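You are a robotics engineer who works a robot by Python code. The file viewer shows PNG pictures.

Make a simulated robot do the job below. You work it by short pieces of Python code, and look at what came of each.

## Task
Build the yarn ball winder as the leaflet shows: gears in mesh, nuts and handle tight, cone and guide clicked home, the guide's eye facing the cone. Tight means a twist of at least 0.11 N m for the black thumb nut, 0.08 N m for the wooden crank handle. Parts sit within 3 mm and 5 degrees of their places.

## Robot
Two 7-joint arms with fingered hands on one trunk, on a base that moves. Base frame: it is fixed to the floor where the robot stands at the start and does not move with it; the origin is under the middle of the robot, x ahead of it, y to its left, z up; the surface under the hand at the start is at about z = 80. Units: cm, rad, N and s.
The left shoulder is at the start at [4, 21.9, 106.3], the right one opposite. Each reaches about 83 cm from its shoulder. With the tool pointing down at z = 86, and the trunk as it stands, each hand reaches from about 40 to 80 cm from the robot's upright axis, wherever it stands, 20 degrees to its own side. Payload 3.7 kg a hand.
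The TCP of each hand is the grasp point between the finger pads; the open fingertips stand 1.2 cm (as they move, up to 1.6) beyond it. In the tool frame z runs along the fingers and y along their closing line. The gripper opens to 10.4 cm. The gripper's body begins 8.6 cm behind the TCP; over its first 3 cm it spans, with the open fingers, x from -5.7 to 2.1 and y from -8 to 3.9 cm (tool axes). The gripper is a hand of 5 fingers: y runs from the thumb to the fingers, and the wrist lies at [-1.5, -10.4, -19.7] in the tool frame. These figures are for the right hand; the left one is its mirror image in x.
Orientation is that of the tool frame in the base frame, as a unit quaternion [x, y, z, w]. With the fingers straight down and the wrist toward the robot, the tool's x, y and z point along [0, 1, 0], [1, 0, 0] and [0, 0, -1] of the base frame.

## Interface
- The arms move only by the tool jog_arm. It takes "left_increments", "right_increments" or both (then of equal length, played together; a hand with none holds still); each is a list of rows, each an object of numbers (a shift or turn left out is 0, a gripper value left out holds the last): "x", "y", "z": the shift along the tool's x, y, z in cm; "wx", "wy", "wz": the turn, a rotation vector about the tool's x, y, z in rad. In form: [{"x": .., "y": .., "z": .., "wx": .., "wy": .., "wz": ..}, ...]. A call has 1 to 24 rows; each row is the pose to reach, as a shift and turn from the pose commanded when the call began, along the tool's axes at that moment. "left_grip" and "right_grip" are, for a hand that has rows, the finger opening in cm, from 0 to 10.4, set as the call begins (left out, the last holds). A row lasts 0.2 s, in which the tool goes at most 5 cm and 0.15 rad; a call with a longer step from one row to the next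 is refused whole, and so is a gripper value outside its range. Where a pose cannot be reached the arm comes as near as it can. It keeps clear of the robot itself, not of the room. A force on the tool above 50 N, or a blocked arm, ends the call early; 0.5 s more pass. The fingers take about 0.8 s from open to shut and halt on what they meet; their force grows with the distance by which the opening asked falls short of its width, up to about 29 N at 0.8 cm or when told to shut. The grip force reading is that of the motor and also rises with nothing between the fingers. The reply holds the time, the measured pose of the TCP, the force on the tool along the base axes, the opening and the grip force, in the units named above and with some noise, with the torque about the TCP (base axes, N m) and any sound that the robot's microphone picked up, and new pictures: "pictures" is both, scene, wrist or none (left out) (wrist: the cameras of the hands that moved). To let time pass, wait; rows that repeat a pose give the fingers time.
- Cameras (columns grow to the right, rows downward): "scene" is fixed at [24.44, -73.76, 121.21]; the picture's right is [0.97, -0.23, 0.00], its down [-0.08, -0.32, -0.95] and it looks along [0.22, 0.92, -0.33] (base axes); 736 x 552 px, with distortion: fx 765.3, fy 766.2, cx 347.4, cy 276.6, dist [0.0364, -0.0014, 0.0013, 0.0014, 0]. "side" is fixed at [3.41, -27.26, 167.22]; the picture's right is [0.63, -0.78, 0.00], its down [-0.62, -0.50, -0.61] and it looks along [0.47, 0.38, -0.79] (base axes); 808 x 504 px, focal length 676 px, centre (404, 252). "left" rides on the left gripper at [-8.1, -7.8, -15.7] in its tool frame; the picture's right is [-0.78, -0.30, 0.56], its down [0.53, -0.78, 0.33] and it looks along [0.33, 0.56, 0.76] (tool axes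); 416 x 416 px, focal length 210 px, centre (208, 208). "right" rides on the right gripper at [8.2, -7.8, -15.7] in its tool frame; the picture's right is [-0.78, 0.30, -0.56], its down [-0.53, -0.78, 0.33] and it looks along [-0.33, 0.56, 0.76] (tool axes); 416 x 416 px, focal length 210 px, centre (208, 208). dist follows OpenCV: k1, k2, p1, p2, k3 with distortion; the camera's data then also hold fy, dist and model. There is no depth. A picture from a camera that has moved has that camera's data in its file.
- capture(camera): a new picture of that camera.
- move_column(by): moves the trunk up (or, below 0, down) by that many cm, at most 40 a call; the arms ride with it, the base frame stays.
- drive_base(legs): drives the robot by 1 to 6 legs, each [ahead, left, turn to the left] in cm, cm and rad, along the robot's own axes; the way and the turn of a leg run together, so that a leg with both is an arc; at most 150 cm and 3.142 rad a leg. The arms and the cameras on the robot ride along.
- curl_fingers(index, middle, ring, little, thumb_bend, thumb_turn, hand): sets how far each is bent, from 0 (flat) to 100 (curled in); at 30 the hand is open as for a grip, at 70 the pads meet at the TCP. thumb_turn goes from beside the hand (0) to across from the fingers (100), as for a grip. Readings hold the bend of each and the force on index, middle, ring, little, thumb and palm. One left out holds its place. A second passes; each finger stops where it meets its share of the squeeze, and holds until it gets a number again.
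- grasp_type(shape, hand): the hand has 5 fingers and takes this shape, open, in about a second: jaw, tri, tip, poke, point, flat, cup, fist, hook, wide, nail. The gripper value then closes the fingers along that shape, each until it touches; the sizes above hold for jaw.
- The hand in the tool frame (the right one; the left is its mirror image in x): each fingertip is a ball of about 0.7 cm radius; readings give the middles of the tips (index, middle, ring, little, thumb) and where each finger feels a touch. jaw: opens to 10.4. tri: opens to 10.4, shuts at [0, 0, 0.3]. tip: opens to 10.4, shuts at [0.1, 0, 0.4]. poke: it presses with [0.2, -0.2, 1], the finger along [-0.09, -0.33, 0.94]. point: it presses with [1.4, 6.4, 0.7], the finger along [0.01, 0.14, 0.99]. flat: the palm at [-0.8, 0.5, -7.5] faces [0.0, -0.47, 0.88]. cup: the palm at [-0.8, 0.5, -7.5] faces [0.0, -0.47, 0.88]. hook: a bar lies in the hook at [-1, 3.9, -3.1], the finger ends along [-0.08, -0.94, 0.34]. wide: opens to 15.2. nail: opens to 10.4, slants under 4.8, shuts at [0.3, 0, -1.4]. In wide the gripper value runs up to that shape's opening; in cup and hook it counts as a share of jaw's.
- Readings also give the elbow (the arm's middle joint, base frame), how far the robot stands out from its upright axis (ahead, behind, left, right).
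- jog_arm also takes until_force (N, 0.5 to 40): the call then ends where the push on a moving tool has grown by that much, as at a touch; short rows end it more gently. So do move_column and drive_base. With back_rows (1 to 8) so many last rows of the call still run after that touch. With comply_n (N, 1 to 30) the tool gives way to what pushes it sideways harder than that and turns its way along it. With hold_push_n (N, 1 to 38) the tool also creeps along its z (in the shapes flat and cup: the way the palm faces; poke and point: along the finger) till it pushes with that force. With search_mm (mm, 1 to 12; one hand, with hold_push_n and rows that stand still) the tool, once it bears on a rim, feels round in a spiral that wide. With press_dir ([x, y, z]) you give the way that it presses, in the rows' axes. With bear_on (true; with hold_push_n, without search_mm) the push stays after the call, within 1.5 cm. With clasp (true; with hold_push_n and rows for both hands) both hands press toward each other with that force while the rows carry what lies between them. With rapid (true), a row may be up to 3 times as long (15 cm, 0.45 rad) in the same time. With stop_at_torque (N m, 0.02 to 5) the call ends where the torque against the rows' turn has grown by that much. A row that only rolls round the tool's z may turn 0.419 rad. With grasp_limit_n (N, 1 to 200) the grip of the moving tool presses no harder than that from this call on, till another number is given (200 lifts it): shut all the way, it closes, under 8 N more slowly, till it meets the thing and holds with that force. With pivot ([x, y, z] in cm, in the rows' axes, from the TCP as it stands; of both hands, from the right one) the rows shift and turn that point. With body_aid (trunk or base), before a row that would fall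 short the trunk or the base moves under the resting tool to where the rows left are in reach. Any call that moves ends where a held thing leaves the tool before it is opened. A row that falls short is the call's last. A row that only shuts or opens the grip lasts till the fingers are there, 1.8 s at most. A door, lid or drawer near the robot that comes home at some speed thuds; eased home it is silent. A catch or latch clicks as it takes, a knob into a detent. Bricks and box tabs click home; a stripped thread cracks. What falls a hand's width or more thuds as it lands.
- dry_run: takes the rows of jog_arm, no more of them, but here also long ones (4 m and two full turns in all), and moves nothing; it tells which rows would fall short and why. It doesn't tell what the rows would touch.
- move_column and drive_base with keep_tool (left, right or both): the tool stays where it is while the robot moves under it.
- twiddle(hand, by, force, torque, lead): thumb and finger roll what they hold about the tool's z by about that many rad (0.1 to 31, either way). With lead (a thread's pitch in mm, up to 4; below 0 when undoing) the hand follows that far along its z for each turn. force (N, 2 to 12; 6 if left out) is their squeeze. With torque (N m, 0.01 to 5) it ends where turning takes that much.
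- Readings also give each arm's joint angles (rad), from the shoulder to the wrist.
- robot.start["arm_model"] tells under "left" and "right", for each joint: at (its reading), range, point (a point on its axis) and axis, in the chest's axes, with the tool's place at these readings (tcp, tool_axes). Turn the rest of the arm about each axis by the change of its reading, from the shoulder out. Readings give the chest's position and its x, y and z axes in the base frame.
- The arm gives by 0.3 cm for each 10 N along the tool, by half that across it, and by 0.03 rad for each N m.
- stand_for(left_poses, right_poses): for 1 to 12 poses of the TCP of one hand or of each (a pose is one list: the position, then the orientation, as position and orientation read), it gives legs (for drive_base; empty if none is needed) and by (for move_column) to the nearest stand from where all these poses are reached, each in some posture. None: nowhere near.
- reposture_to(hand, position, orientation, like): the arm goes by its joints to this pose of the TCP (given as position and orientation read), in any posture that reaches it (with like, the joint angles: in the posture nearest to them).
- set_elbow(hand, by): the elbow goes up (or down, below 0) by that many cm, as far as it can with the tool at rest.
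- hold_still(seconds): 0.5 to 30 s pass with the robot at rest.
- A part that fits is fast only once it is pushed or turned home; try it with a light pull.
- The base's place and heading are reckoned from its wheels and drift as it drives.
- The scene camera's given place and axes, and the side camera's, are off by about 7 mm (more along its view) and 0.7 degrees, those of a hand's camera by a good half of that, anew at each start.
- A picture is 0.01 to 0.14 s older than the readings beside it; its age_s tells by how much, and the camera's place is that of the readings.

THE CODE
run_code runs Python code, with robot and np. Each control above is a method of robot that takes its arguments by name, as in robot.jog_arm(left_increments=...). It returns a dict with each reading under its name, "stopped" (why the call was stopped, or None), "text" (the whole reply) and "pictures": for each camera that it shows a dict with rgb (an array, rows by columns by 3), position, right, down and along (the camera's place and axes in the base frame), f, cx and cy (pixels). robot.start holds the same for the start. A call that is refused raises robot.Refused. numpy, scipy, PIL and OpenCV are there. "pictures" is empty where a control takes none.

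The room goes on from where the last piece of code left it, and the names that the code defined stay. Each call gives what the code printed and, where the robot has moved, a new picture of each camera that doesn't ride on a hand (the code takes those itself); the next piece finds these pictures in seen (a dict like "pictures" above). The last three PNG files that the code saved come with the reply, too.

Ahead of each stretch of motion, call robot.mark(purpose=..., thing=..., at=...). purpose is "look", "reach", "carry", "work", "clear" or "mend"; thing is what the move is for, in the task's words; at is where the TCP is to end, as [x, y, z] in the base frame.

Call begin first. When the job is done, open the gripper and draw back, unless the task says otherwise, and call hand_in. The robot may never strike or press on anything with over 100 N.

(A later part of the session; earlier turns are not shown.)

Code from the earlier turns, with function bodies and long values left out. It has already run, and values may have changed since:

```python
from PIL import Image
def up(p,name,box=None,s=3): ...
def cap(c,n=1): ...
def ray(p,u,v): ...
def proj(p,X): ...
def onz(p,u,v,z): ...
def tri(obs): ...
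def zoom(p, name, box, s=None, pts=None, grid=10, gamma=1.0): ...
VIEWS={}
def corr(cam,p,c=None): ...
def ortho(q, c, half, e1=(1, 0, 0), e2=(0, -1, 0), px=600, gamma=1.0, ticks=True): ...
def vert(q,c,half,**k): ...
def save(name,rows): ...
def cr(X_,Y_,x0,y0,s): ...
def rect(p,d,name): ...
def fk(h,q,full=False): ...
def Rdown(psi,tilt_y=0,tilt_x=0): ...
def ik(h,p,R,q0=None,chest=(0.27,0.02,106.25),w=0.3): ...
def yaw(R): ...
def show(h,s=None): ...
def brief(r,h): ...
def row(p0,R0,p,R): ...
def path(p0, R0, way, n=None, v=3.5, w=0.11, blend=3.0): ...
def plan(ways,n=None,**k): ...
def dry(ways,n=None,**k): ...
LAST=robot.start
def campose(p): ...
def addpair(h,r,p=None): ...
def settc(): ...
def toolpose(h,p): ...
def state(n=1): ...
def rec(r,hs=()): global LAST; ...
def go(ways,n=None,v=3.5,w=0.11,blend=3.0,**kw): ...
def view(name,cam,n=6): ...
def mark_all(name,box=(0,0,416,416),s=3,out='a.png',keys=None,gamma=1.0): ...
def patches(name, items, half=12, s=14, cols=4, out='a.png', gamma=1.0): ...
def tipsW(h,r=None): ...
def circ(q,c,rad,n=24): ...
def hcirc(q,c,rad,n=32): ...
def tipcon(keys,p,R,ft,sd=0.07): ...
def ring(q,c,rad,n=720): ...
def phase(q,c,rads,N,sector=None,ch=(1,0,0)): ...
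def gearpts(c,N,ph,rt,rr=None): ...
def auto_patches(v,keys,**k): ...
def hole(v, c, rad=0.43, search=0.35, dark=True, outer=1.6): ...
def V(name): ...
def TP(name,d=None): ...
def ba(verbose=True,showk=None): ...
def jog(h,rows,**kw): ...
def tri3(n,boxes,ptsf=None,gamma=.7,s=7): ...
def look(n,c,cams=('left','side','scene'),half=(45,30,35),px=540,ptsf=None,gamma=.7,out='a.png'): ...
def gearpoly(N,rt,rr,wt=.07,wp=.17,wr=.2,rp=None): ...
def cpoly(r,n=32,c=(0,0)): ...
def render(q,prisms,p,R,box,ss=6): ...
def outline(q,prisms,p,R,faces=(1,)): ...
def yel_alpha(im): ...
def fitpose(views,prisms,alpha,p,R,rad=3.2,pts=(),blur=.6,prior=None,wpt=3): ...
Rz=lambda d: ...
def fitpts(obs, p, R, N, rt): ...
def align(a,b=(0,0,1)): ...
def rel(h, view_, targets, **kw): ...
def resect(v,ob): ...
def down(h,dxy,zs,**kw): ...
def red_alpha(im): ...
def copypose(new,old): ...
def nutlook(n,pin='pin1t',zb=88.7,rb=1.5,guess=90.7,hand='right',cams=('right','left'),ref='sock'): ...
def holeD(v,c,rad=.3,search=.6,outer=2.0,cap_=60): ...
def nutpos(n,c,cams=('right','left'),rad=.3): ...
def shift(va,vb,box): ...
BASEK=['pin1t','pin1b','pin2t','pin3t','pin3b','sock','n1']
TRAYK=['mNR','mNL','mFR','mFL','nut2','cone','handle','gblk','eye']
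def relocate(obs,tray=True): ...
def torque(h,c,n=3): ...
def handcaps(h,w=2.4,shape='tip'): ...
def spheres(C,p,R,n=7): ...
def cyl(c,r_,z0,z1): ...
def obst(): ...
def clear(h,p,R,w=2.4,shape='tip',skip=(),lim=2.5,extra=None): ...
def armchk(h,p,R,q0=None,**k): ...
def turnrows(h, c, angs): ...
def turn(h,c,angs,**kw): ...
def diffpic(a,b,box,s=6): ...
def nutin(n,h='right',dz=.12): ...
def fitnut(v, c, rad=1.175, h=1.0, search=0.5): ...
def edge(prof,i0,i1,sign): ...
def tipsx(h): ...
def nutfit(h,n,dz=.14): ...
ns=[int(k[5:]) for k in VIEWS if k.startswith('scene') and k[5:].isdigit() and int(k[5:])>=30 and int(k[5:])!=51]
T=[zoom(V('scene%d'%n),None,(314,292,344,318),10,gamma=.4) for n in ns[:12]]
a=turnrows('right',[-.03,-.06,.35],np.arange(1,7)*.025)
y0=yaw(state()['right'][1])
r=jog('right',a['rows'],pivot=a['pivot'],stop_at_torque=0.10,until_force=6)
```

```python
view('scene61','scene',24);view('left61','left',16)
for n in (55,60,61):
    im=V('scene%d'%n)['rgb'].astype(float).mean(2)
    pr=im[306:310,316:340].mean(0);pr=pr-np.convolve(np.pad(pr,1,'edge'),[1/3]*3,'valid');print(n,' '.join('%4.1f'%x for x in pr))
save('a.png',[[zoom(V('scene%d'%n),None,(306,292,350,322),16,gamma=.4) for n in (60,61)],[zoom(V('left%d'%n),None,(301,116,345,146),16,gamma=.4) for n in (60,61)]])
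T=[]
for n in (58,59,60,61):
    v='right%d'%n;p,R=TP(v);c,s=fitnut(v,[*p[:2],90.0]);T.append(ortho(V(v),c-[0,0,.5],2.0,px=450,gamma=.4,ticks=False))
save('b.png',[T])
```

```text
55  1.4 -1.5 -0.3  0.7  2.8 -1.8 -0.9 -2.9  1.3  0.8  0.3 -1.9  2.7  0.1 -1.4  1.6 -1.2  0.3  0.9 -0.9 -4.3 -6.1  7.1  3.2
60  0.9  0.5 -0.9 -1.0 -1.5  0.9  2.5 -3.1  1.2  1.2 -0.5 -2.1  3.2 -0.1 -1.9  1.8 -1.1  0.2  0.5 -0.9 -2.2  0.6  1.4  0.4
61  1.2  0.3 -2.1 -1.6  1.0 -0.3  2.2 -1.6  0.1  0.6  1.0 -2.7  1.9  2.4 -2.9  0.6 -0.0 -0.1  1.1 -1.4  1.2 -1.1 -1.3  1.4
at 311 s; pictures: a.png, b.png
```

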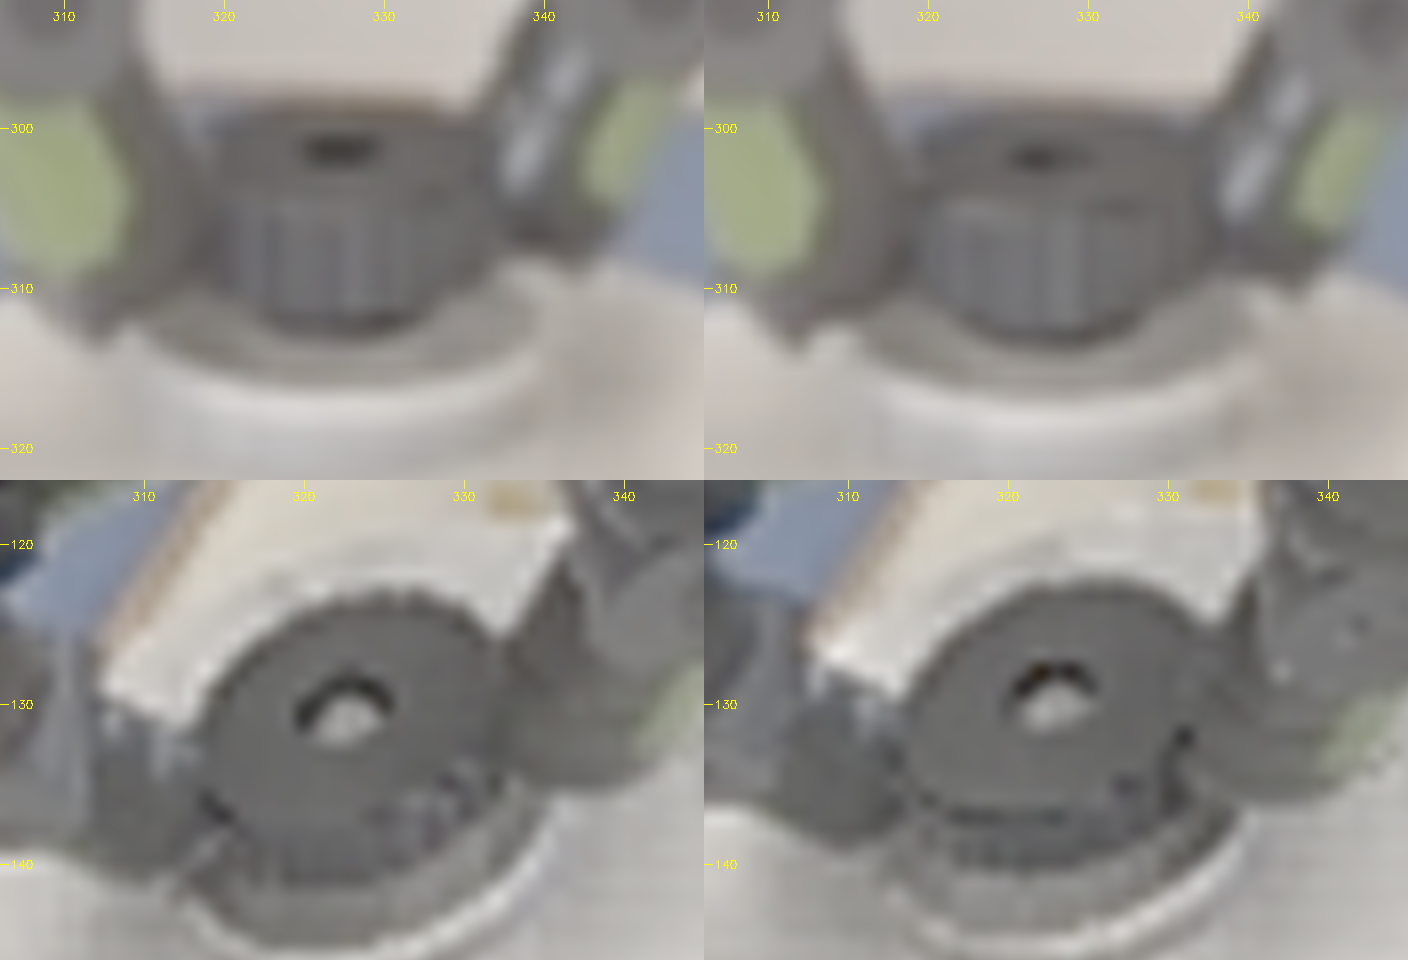

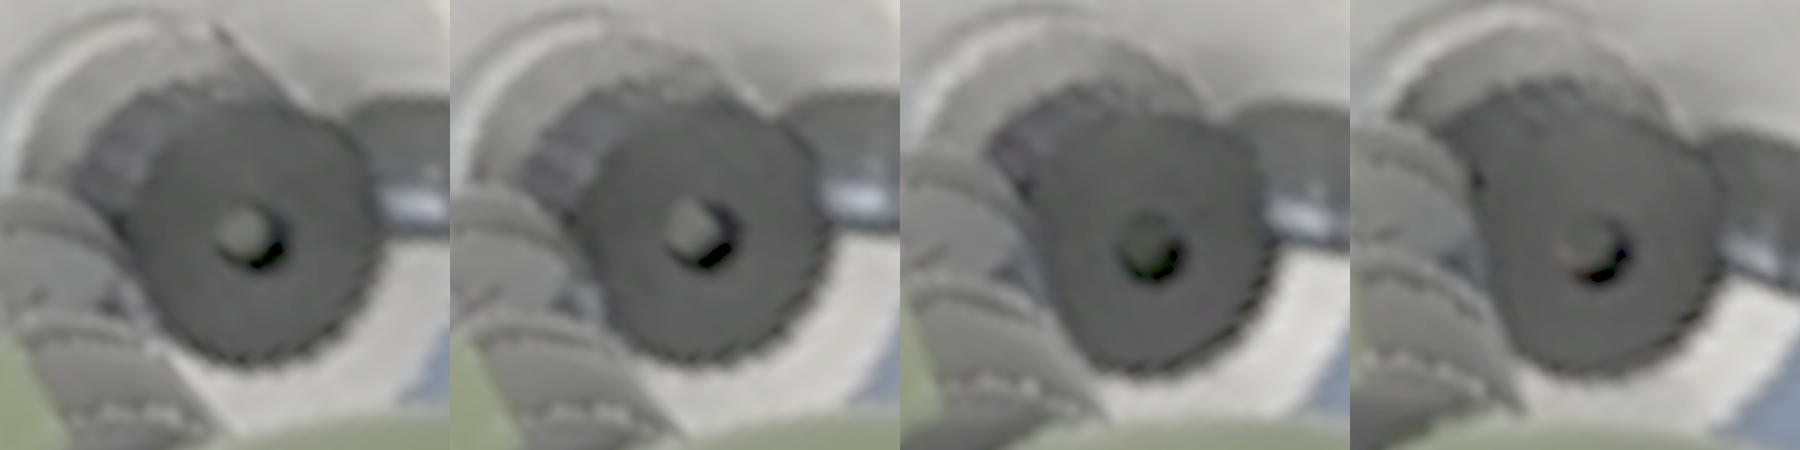

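```python
print(sorted(VIEWS.keys(),key=lambda k:(k.rstrip('0123456789'),int('0'+k[len(k.rstrip('0123456789')):]))))
ns=[int(k[5:]) for k in VIEWS if k.startswith('scene') and k[5:].isdigit() and 18<=int(k[5:])<=31]
T=[zoom(V('scene%d'%n),None,(312,282,346,318),9,gamma=.4) for n in ns[-12:]];save('a.png',[T[:6],T[6:12]] if len(T)>6 else [T]);print(ns)
for n in ns:
    im=V('scene%d'%n)['rgb'].astype(float).mean(2)
    pr=im[304:308,319:340].mean(0);pr=pr-np.convolve(np.pad(pr,1,'edge'),[1/3]*3,'valid');print(n,' '.join('%4.1f'%x for x in pr))
save('b.png',[[zoom(V('scene61'),None,(494,412,534,446),16,gamma=.4)]])
```

```text
['left0', 'left1', 'left2', 'left3', 'left4', 'left5', 'left6', 'left7', 'left8', 'left9', 'left10', 'left11', 'left12', 'left13', 'left16', 'left17', 'left18', 'left19', 'left22', 'left23', 'left24', 'left25', 'left26', 'left27', 'left28', 'left31', 'left32', 'left34', 'left35', 'left36', 'left37', 'left38', 'left41', 'left43', 'left44', 'left45', 'left46', 'left47', 'left49', 'left50', 'left51', 'left52', 'left53', 'left60', 'left61', 'left4b', 'right0', 'right13', 'right14', 'right15', 'right16', 'right17', 'right18', 'right19', 'right20', 'right21', 'right22', 'right23', 'right24', 'right25', 'right26', 'right27', 'right28', 'right29', 'right30', 'right31', 'right32', 'right33', 'right35', 'right36', 'right37', 'right38', 'right39', 'right40', 'right41', 'right42', 'right43', 'right44', 'right45', 'right46', 'right47', 'right48', 'right49', 'right50', 'right51', 'right52', 'right53', 'right54', 'right55', 'right56', 'right57', 'right58', 'right59', 'right60', 'right61', 'scene0', 'scene1', 'scene3', 'scene4', 'scene7', 'scene8', 'scene9', 'scene10', 'scene11', 'scene12', 'scene13', 'scene14', 'scene15', 'scene16', 'scene17', 'scene19', 'scene20',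 'scene21', 'scene22', 'scene23', 'scene28', 'scene29', 'scene30', 'scene31', 'scene32', 'scene33', 'scene34', 'scene38', 'scene39', 'scene40', 'scene41', 'scene42', 'scene43', 'scene44', 'scene45', 'scene46', 'scene47', 'scene49', 'scene50', 'scene51', 'scene52', 'scene53', 'scene54', 'scene55', 'scene60', 'scene61', 'side0', 'side1', 'side2', 'side3', 'side4', 'side5', 'side6', 'side7', 'side8', 'side9', 'side10', 'side11', 'side12', 'side13', 'side16', 'side17', 'side19', 'side22', 'side23', 'side28', 'side31', 'side34', 'side35', 'side36', 'side37', 'side38', 'side41', 'side43', 'side46', 'side51', 'side52']
Traceback (most recent call last):
  File "code106", line 3, in <module>
    T=[zoom(V('scene%d'%n),None,(312,282,346,318),9,gamma=.4) for n in ns[-12:]];save('a.png',[T[:6],T[6:12]] if len(T)>6 else [T]);print(ns)
                                                                                 ~~~~^^^^^^^^^^^^^^^^^^^^^^^^^^^^^^^^^^^^^^^^^^^^^^
  File "code6", line 22, in save
    Image.fromarray(np.vstack([np.hstack(r) for r in rows])).save(name)
                    ~~~~~~~~~^^^^^^^^^^^^^^^^^^^^^^^^^^^^^^
ValueError: all the input array dimensions except for the concatenation axis must match exactly, but along dimension 1, the array at index 0 has size 1836 and the array at index 1 has size 918
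at 311 s; pictures: none, as the robot has not moved
```

```python
ns=[19,20,21,22,23,28,29,30]
T=[zoom(V('scene%d'%n),None,(308,272,350,320),10,gamma=.4) for n in ns];save('a.png',[T[:4],T[4:]])
for n in (28,29,30):
    im=V('scene%d'%n)['rgb'].astype(float).mean(2)
    pr=im[304:308,319:340].mean(0);pr=pr-np.convolve(np.pad(pr,1,'edge'),[1/3]*3,'valid');print(n,' '.join('%4.1f'%x for x in pr))
save('b.png',[[zoom(V('scene61'),None,(494,412,534,446),16,gamma=.4)]])
T=[zoom(V('right%d'%n),None,(175,215,230,270),8,gamma=.4) for n in (22,23,24,25,26,27,28,29)];save('c.png',[T[:4],T[4:]])
```

```text
28  2.0  8.6 -2.9 -4.2 -3.7  0.1  0.6 -1.4  0.9  0.2 -0.6 -1.0  2.7 -0.6 -2.1  2.8 -1.1 -0.4  0.6 -0.3 -0.2
29  5.5  0.1 -4.3 -1.3  0.6  0.4 -1.1 -1.7  1.7 -0.3  0.0 -0.6  1.4  0.2 -1.5  1.9 -0.5 -0.6  0.7 -0.4 -0.1
30 -1.0  0.6 -0.1  1.5 -1.5  0.6  0.7 -0.2 -1.6  2.4 -0.7 -1.1  1.6 -1.2  0.7 -0.1 -0.9  1.0 -4.0 -5.5  8.9
at 311 s; pictures: a.png, b.png, c.png
```

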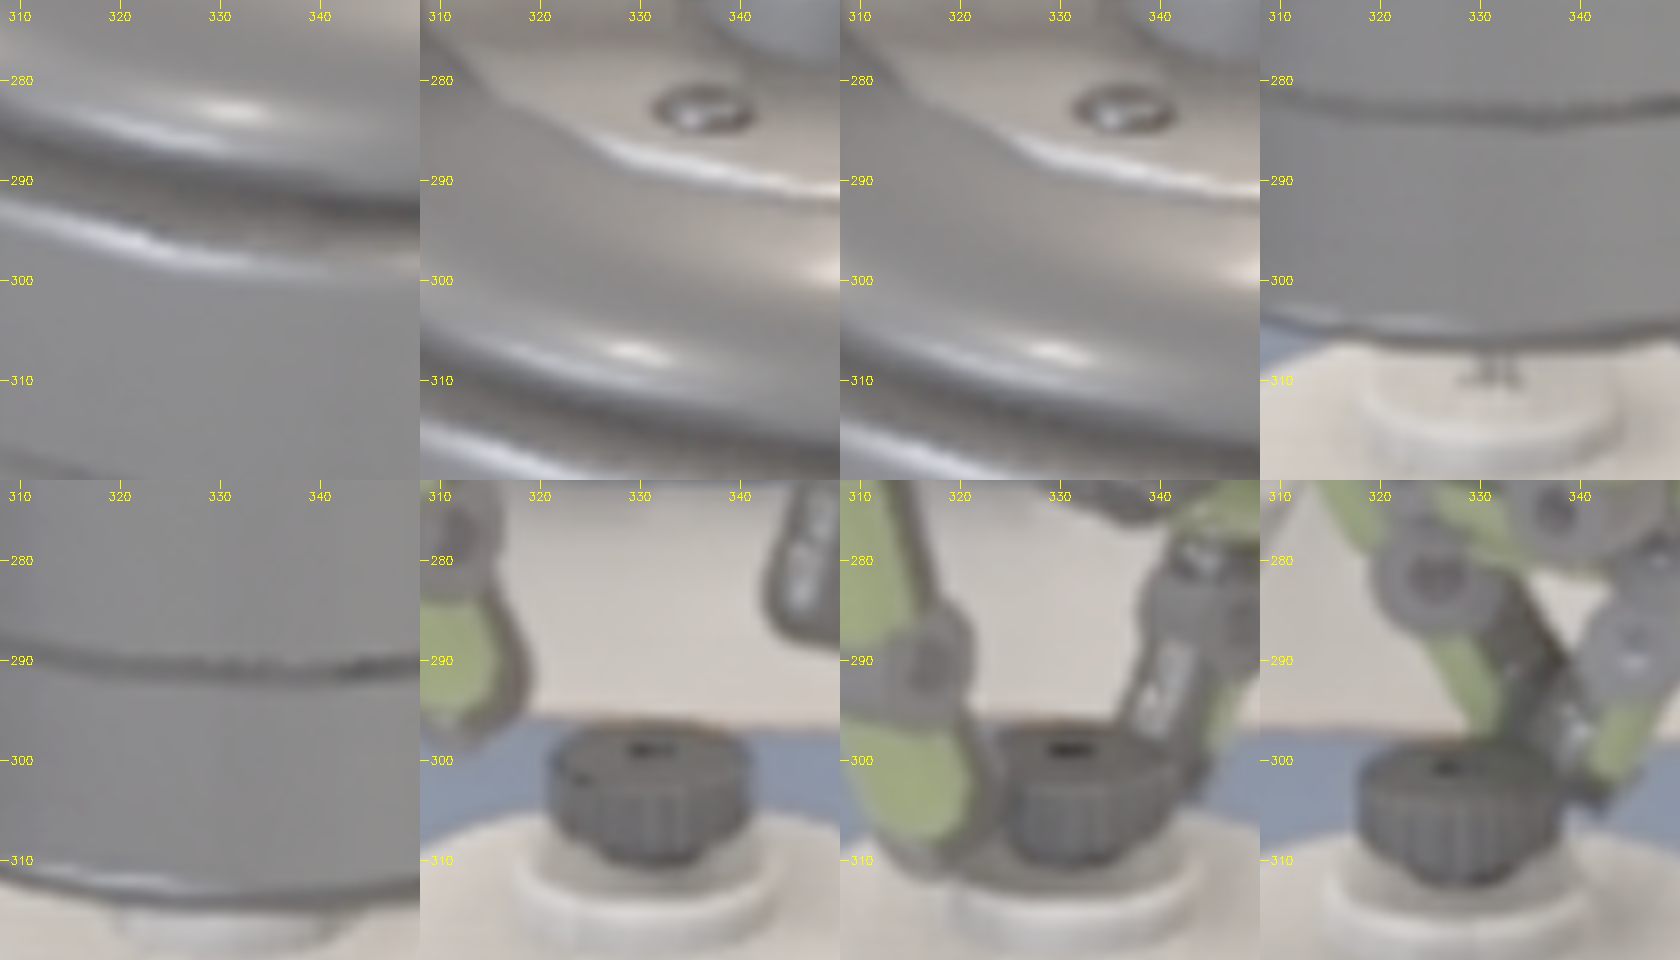

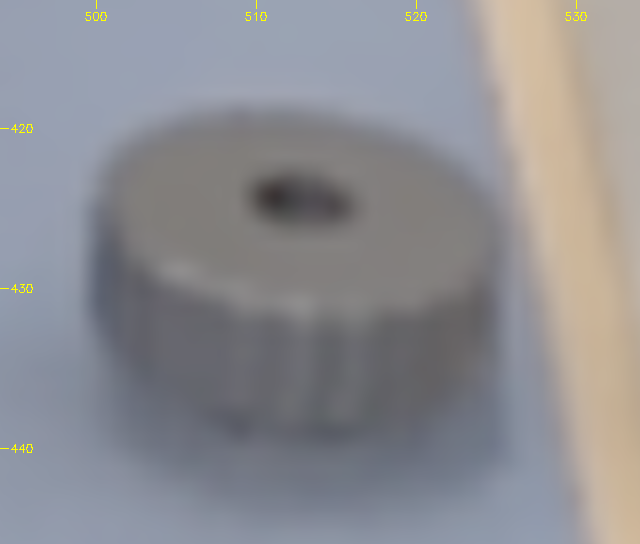

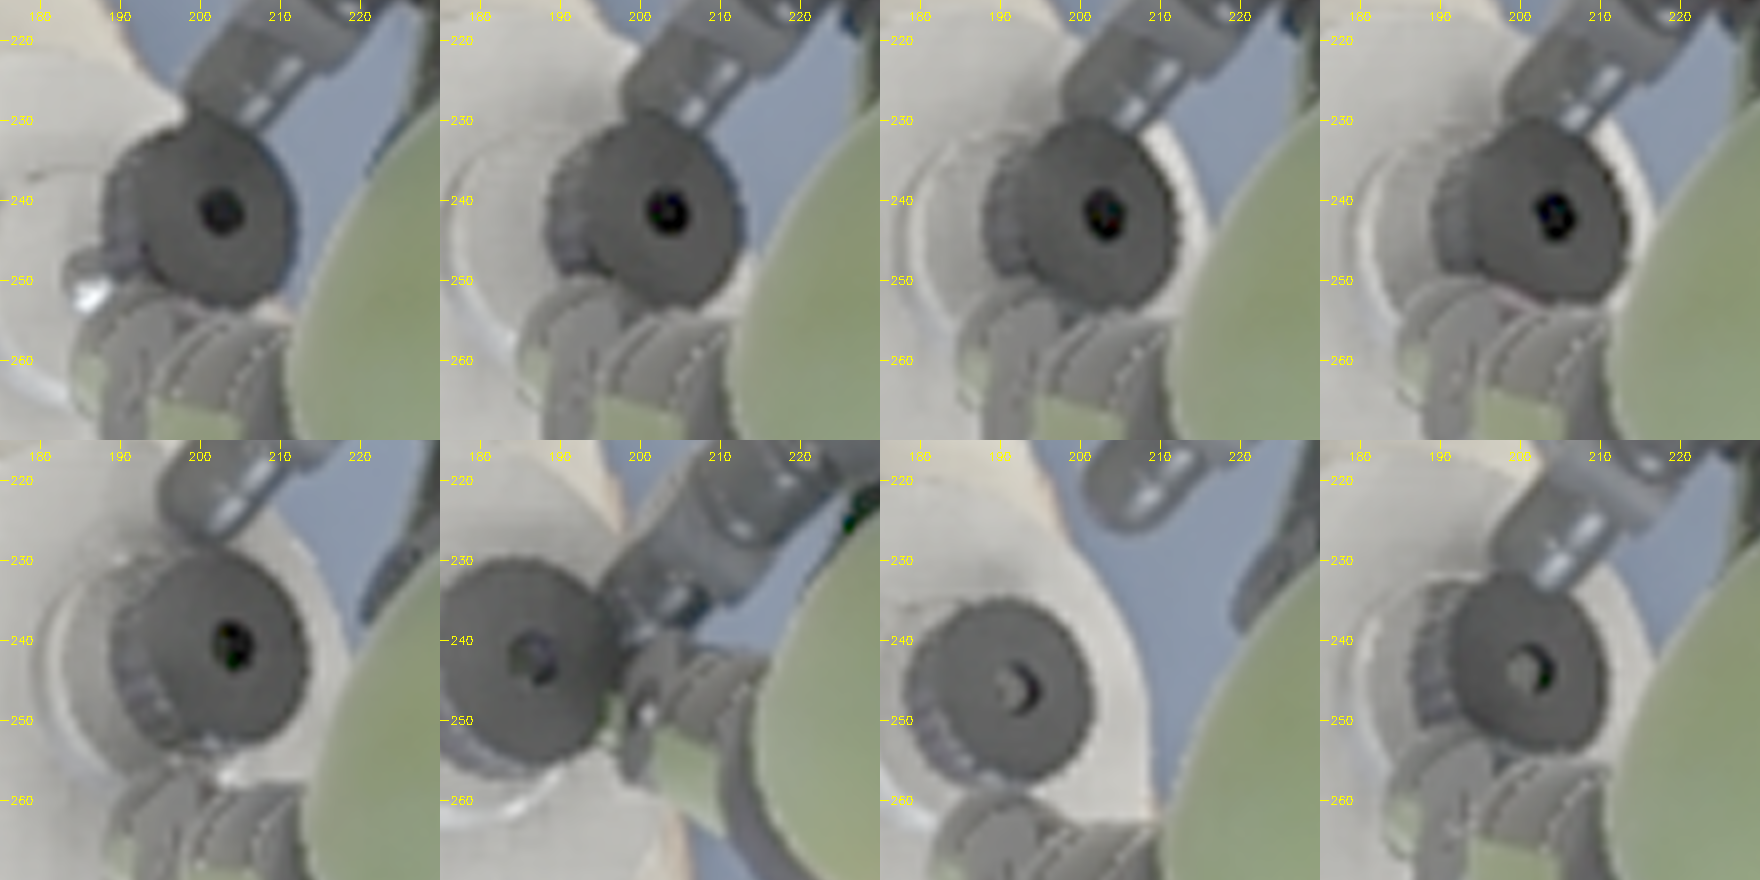

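```python
T=[zoom(V('right%d'%n),None,(178,212,222,274),11,gamma=.5) for n in (58,59,60,61)];save('a.png',[T])
print(LAST['right_bend'],LAST['right_shape'])
print(robot.start['text'][:3000])
```

```text
[63.0, 100.0, 100.0, 100.0, 62.0, 100.0] tip
time_s: 0.0
left_position: [46.32, 24.03, 111.06]
left_orientation: [0.707, 0.707, -0.001, -0.001]
left_contact_force: [0.1, 0.1, -0.6]
left_moment: [-0.02, 0.0, 0.01]
left_grip_width: 10.35
left_gripper_force: 0.1
left_shape: jaw
left_bend: [30.0, 30.0, 30.0, 30.0, 30.0, 97.0]
left_finger forces: [0.0, 0.0, 0.0, 0.0, 0.1, 0.0]
left_fingertips: [[-0.6, 5.77, 0.27], [1.16, 5.84, 0.46], [2.8, 6.06, 0.04], [4.26, 5.7, -1.88], [0.0, -5.91, 0.13]]
left_joint angles: [1.644, 0.792, -0.764, 1.834, 1.257, -2.012, 0.81]
left_elbow: [27.01, 43.43, 109.38]
right_position: [47.77, -18.7, 111.0]
right_orientation: [0.707, 0.707, -0.001, -0.001]
right_contact_force: [0.3, 0.3, -0.3]
right_moment: [-0.02, 0.0, -0.02]
right_grip_width: 10.36
right_gripper_force: 0.0
right_shape: jaw
right_bend: [30.0, 30.0, 30.0, 30.0, 30.0, 97.0]
right_finger forces: [0.0, 0.0, 0.1, 0.0, 0.0, 0.1]
right_fingertips: [[0.58, 5.78, 0.31], [-1.1, 5.92, 0.39], [-2.78, 5.86, -0.03], [-4.3, 5.66, -1.92], [-0.05, -5.94, 0.28]]
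right_joint angles: [1.728, 0.686, -0.908, 1.792, -1.885, 1.962, -2.224]
right_elbow: [29.34, -40.79, 111.44]
trunk travel left (down, up): [-30.0, 17.1]
robot x, y, heading: [0.05, 0.13, -0.006]
stands out: [55.4, 39.8, 51.5, 48.6]
chest position: [0.27, 0.02, 106.25]
chest axes: [[1.0, 0.0, -0.0018], [0.0, 1.0, -0.0002], [0.0018, 0.0002, 1.0]]
at 311 s; pictures: a.png
```

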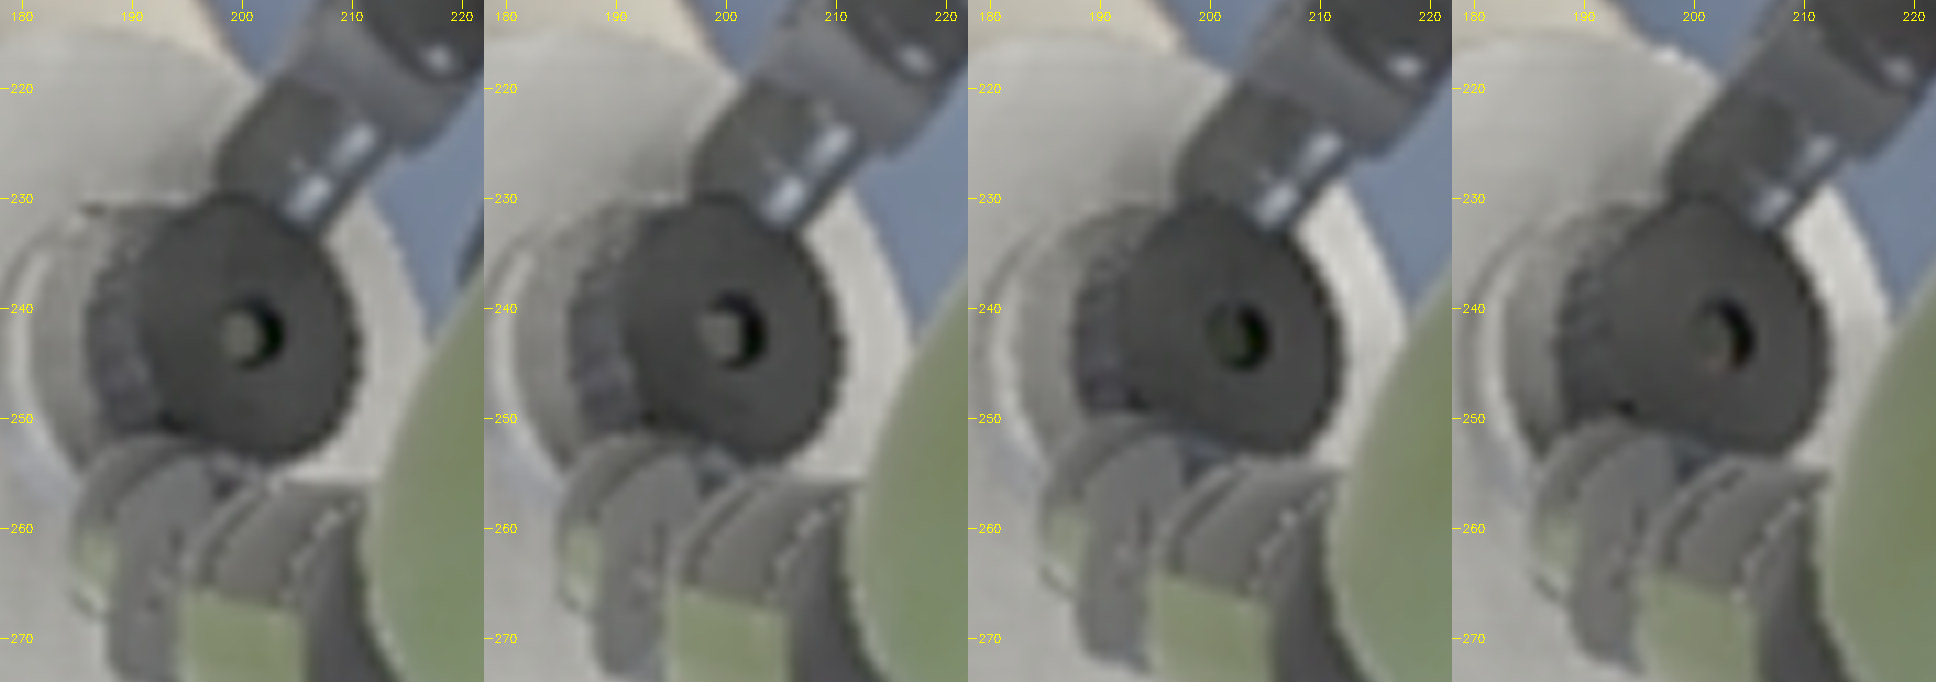

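```python
a=turnrows('right',[-.1,-.03,.35],np.arange(1,8)*.03)
y0=yaw(state()['right'][1])
r=jog('right',a['rows'],pivot=a['pivot'],stop_at_torque=0.075,until_force=6)
print('turned',y0-yaw(state()['right'][1]),r['right_fingertips'],tipsx('right'))
T1=torque('right',[-.1,-.03,.35],n=2)
o=nutfit('right',62,dz=.08)
view('scene62','scene',24)
for n in (55,60,61,62):
    im=V('scene%d'%n)['rgb'].astype(float).mean(2)
    pr=im[306:310,316:340].mean(0);pr=pr-np.convolve(np.pad(pr,1,'edge'),[1/3]*3,'valid');print(n,' '.join('%4.1f'%x for x in pr))
save('a.png',[[zoom(V('scene%d'%n),None,(306,292,350,322),14,gamma=.4) for n in (60,61,62)]])
T=[zoom(V('right%d'%n),None,(178,212,222,274),11,gamma=.5) for n in (60,61,62)];save('b.png',[T])
```

```text
t 312.8 stopped: stopped in row 7 (right hand): the torque grew by the amount asked; the commanded pose is now the measured one | p [42.33, 8.05, 89.94] F [1.8, 0.1, -0.3] M [-0.01, -0.02, 0.13] w 1.68 gf 20.2 ff [19.8, 0.0, 0.0, 0.1, 19.2, 0.0]
  > right_touch: [[0.09, 1.06, 0.51], -, -, -, [-0.08, -1.32, 0.23]]
  > right joints allow a turn about the tool's z of: [1.571, -1.396]
  > stopped in row 7 (right hand): the torque grew by the amount asked; the commanded pose is now the measured one
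turned 9.593400536799422 [[0.1, 1.53, 0.46], [-0.85, -0.22, -5.88], [-2.53, -0.42, -6.61], [-3.68, -0.51, -7.13], [-0.19, -1.72, 0.3]] -0.045
Mz [0.15, 0.2] F tool [-0.55  1.05 -0.3 ] T 0.174 ff [19.2, 0.0, 0.1, 0.0, 18.3, 0.0] tips [[0.02, 1.43, 0.45], [-0.85, -0.22, -5.88], [-2.53, -0.42, -6.61], [-3.68, -0.51, -7.13], [-0.04, -1.78, 0.33]] [[-0.05, 1.06, 0.38], None, None, None, [-0.01, -1.25, 0.24]]
right62 nut in tool [-0.14  0.07 -0.08] score 29 p [42.2   8.23 89.85]
55  1.4 -1.5 -0.3  0.7  2.8 -1.8 -0.9 -2.9  1.3  0.8  0.3 -1.9  2.7  0.1 -1.4  1.6 -1.2  0.3  0.9 -0.9 -4.3 -6.1  7.1  3.2
60  0.9  0.5 -0.9 -1.0 -1.5  0.9  2.5 -3.1  1.2  1.2 -0.5 -2.1  3.2 -0.1 -1.9  1.8 -1.1  0.2  0.5 -0.9 -2.2  0.6  1.4  0.4
61  1.2  0.3 -2.1 -1.6  1.0 -0.3  2.2 -1.6  0.1  0.6  1.0 -2.7  1.9  2.4 -2.9  0.6 -0.0 -0.1  1.1 -1.4  1.2 -1.1 -1.3  1.4
62  1.3 -1.4 -2.0  0.6  1.3 -1.2  2.3 -1.1 -0.6  0.8  1.6 -1.5 -2.1  4.3 -2.2  0.1  1.1 -1.6  1.3 -0.4  0.6 -1.3 -1.2  1.5
at 314 s; pictures: scene, side, a.png, b.png
```

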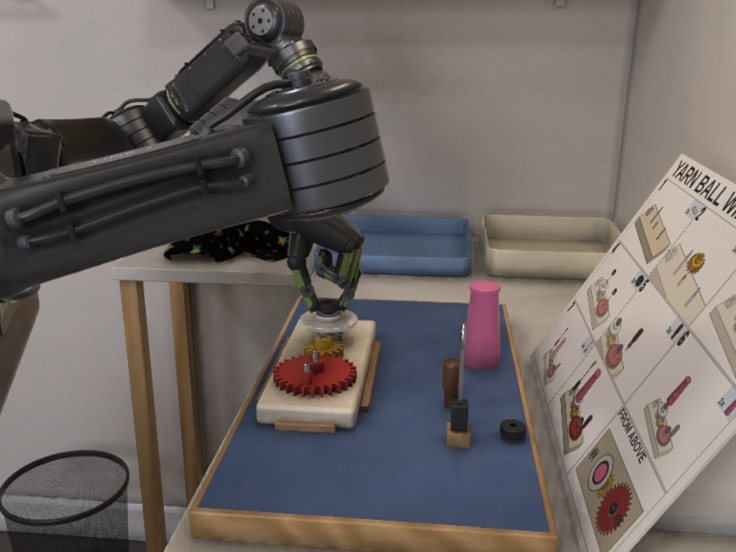

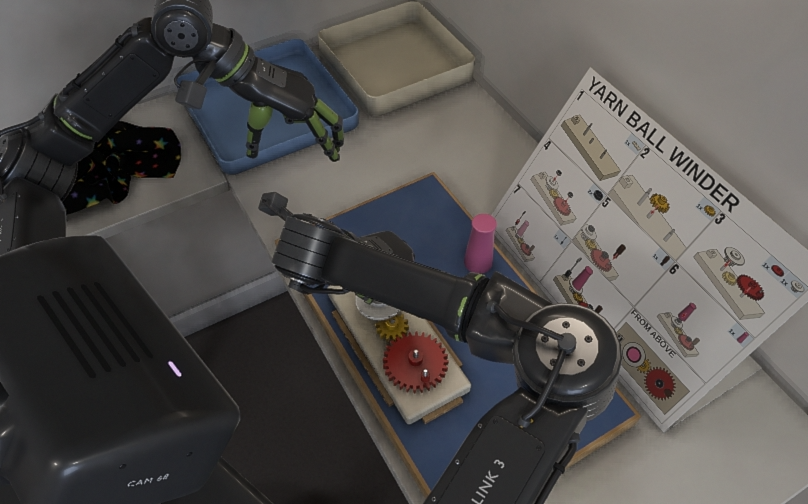

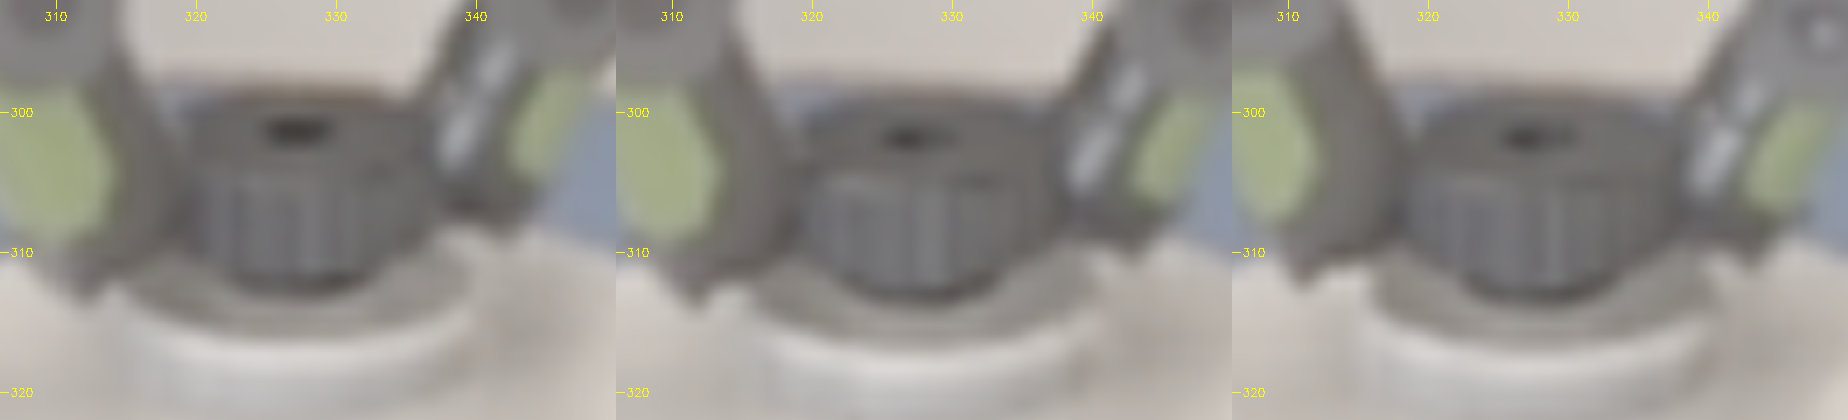

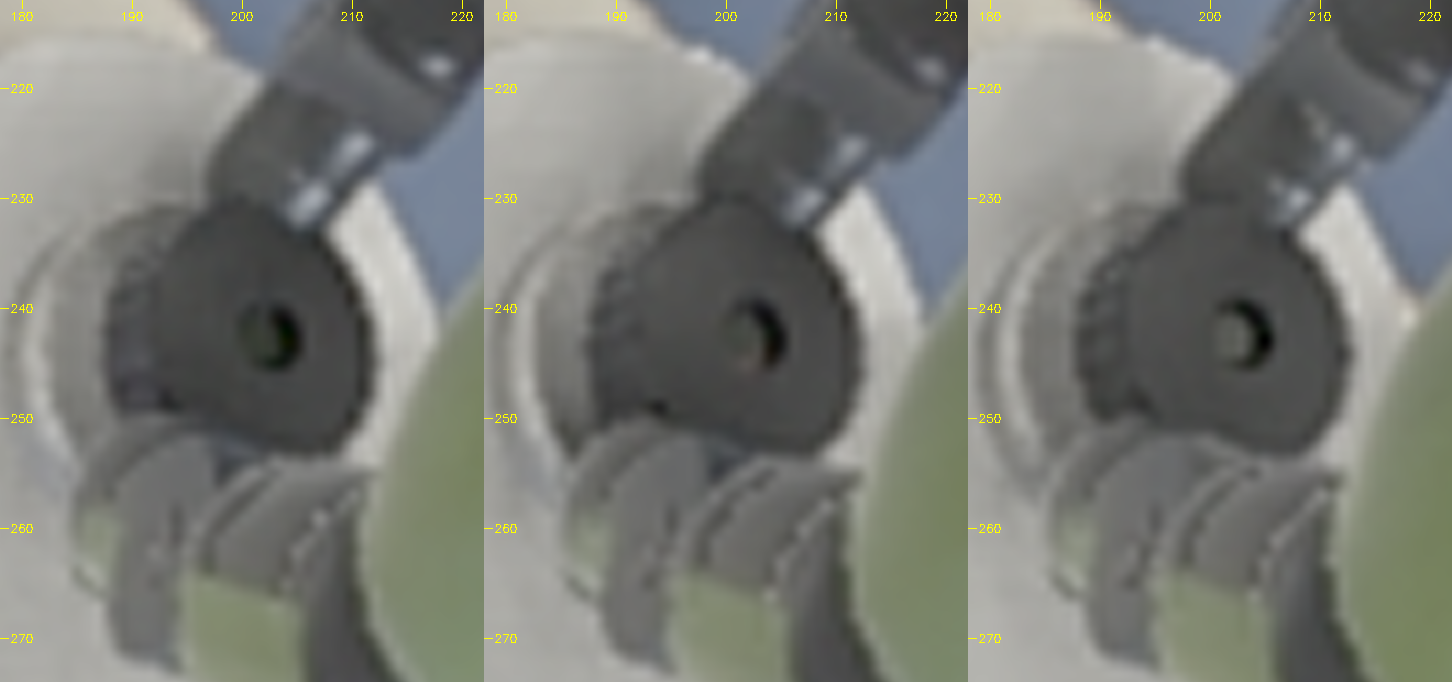

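```python
tgt=[42,-31,111]
robot.mark(purpose='clear',thing='black thumb nut on the white gear',at=tgt)
p,R=state()['right']
way=[(p+[0,0,9],R),([41,-10,108],Rdown(-5)),(tgt,Rdown(0))]
P=path(p,R,way,n=19,blend=5)
rows=[{'x':0}]+[row(p,R,a,b) for a,b in P]
print(robot.dry_run(right_increments=rows)['text'][:300])
r=jog('right',rows,right_grip=4.5)
for c in ['left','scene','side']: view(c+'63',c,8)
mark_all('left63',s=3,out='a.png')
```

```text
every row is in reach
right fingertips at the last pose, as now bent (base frame): [[43.4, -31.0, 110.6], [41.6, -31.9, 116.9], [41.4, -33.5, 117.6], [41.3, -34.7, 118.1], [40.1, -31.0, 110.7]]
t 319.7 stopped: None | p [41.84, -30.84, 110.91] F [0.4, 0.5, -0.3] M [0.01, 0.02, 0.0] w 4.64 gf 0.1 ff [0.1, 0.1, 0.1, 0.1, 0.0, 0.1]
  > right joints allow a turn about the tool's z of: [1.92, -0.524]
{'Li1': (249.4, 133.6), 'Lm1': (242.9, 141.4), 'cone': (219.3, 108.8), 'leafTL': (89.7, 77.1), 'mFL': (297.0, 292.6), 'mFR': (184.0, 207.0), 'mNR': (304.8, 16.8), 'nut1': (248.6, 103.4), 'nut2': (274.4, 66.5), 'pin1b': (327.1, 149.8), 'pin1t': (322.9, 131.4), 'pin2t': (339.4, 121.8), 'pin3b': (364.0, 93.5), 'pin3t': (364.2, 75.8), 'red': (216.9, 198.3), 'sock': (304.9, 178.2), 'stud': (219.0, 182.3), 'white': (372.3, 4.5), 'yellow': (265.9, 154.0), 'Ri': (338.3, 8.6), 'Rm': (335.4, 3.0), 'Wh': (311.4, 117.8), 'n1': (322.6, 129.9), 'handle': (278.1, 75.7), 'gblk': (296.3, 47.3), 'eye': (287.1, 9.0)}
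at 320 s; pictures: scene, side, a.png
```

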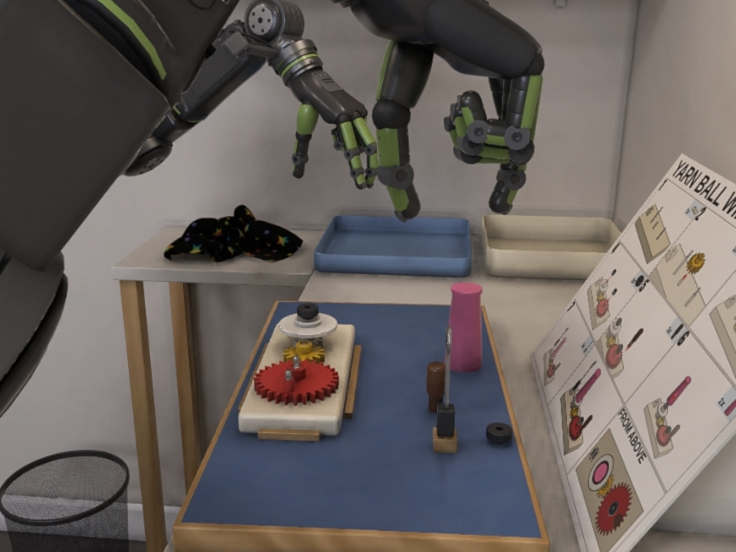

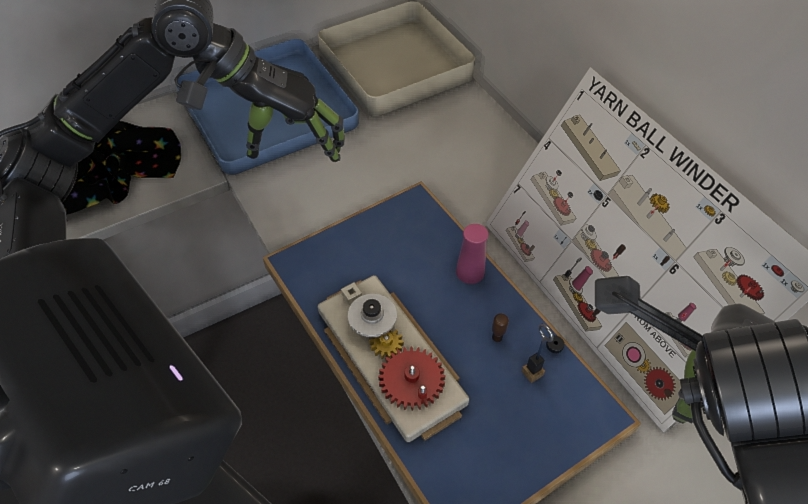

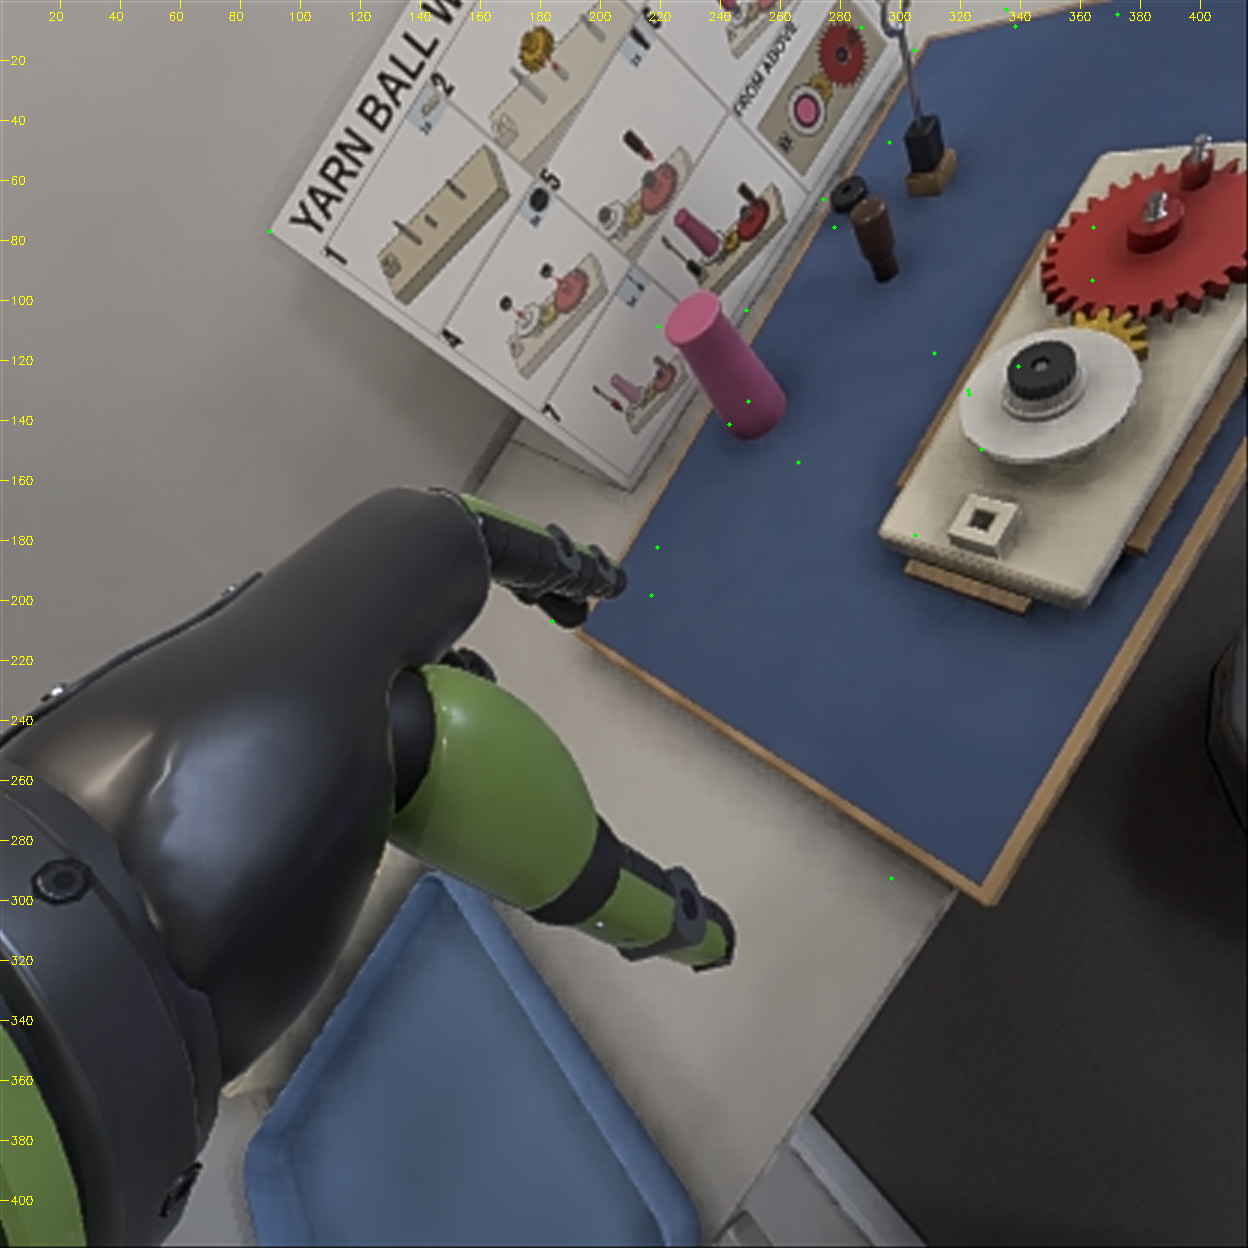

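```python
print(LAST['text'])
print(BASEK,TRAYK)
save('a.png',[[V('side0')['rgb'][150:504,220:700],V('side63')['rgb'][150:504,220:700]]])
im=Image.open('a.png');im.resize((im.width*2,im.height*2),Image.LANCZOS).save('a.png')
save('b.png',[[V('scene0')['rgb'][260:552,140:600],V('scene63')['rgb'][260:552,140:600]]])
im=Image.open('b.png');im.resize((im.width*2,im.height*2),Image.LANCZOS).save('b.png')
```

```text
time_s: 319.7
left_position: [46.99, 27.03, 101.07]
left_orientation: [0.939, 0.344, 0.001, 0.0]
left_contact_force: [1.5, -0.6, -0.4]
left_moment: [-0.02, 0.0, 0.01]
left_grip_width: 9.59
left_gripper_force: 0.0
left_shape: tri
left_bend: [32.0, 32.0, 95.0, 96.0, 34.0, 98.0]
left_finger forces: [0.1, 0.0, 0.0, 0.0, 0.0, 0.1]
left_fingertips: [[-0.9, 5.53, 0.43], [0.92, 5.57, 0.42], [2.5, -0.69, -5.47], [3.65, -0.82, -6.09], [0.01, -5.77, 0.16]]
left_joint angles: [1.349, 1.045, -0.761, 1.742, 1.689, -1.56, -0.18]
left_elbow: [21.14, 48.61, 103.56]
right_position: [41.84, -30.84, 110.91]
right_orientation: [0.71, 0.704, 0.002, 0.001]
right_contact_force: [0.4, 0.5, -0.3]
right_moment: [0.01, 0.02, 0.0]
right_grip_width: 4.64
right_gripper_force: 0.1
right_shape: tip
right_bend: [52.0, 93.0, 95.0, 96.0, 52.0, 100.0]
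right_finger forces: [0.1, 0.1, 0.1, 0.1, 0.0, 0.1]
right_fingertips: [[-0.02, 2.93, 0.41], [-0.92, -0.45, -4.7], [-2.5, -0.71, -5.64], [-3.57, -0.82, -6.12], [-0.05, -3.06, 0.35]]
right_joint angles: [2.133, 1.182, -1.354, 1.929, -1.559, 1.71, -2.388]
right_elbow: [15.38, -50.18, 113.9]
right joints allow a turn about the tool's z of: [1.92, -0.524]
trunk travel left (down, up): [-29.7, 17.4]
robot x, y, heading: [0.05, 0.13, -0.006]
stands out: [53.2, 40.0, 56.3, 57.5]
chest position: [0.23, 0.09, 106.01]
chest axes: [[1.0, 0.0, -0.001], [0.0, 1.0, 0.0001], [0.001, -0.0001, 1.0]]
['pin1t', 'pin1b', 'pin2t', 'pin3t', 'pin3b', 'sock', 'n1'] ['mNR', 'mNL', 'mFR', 'mFL', 'nut2', 'cone', 'handle', 'gblk', 'eye']
at 320 s; pictures: a.png, b.png
```

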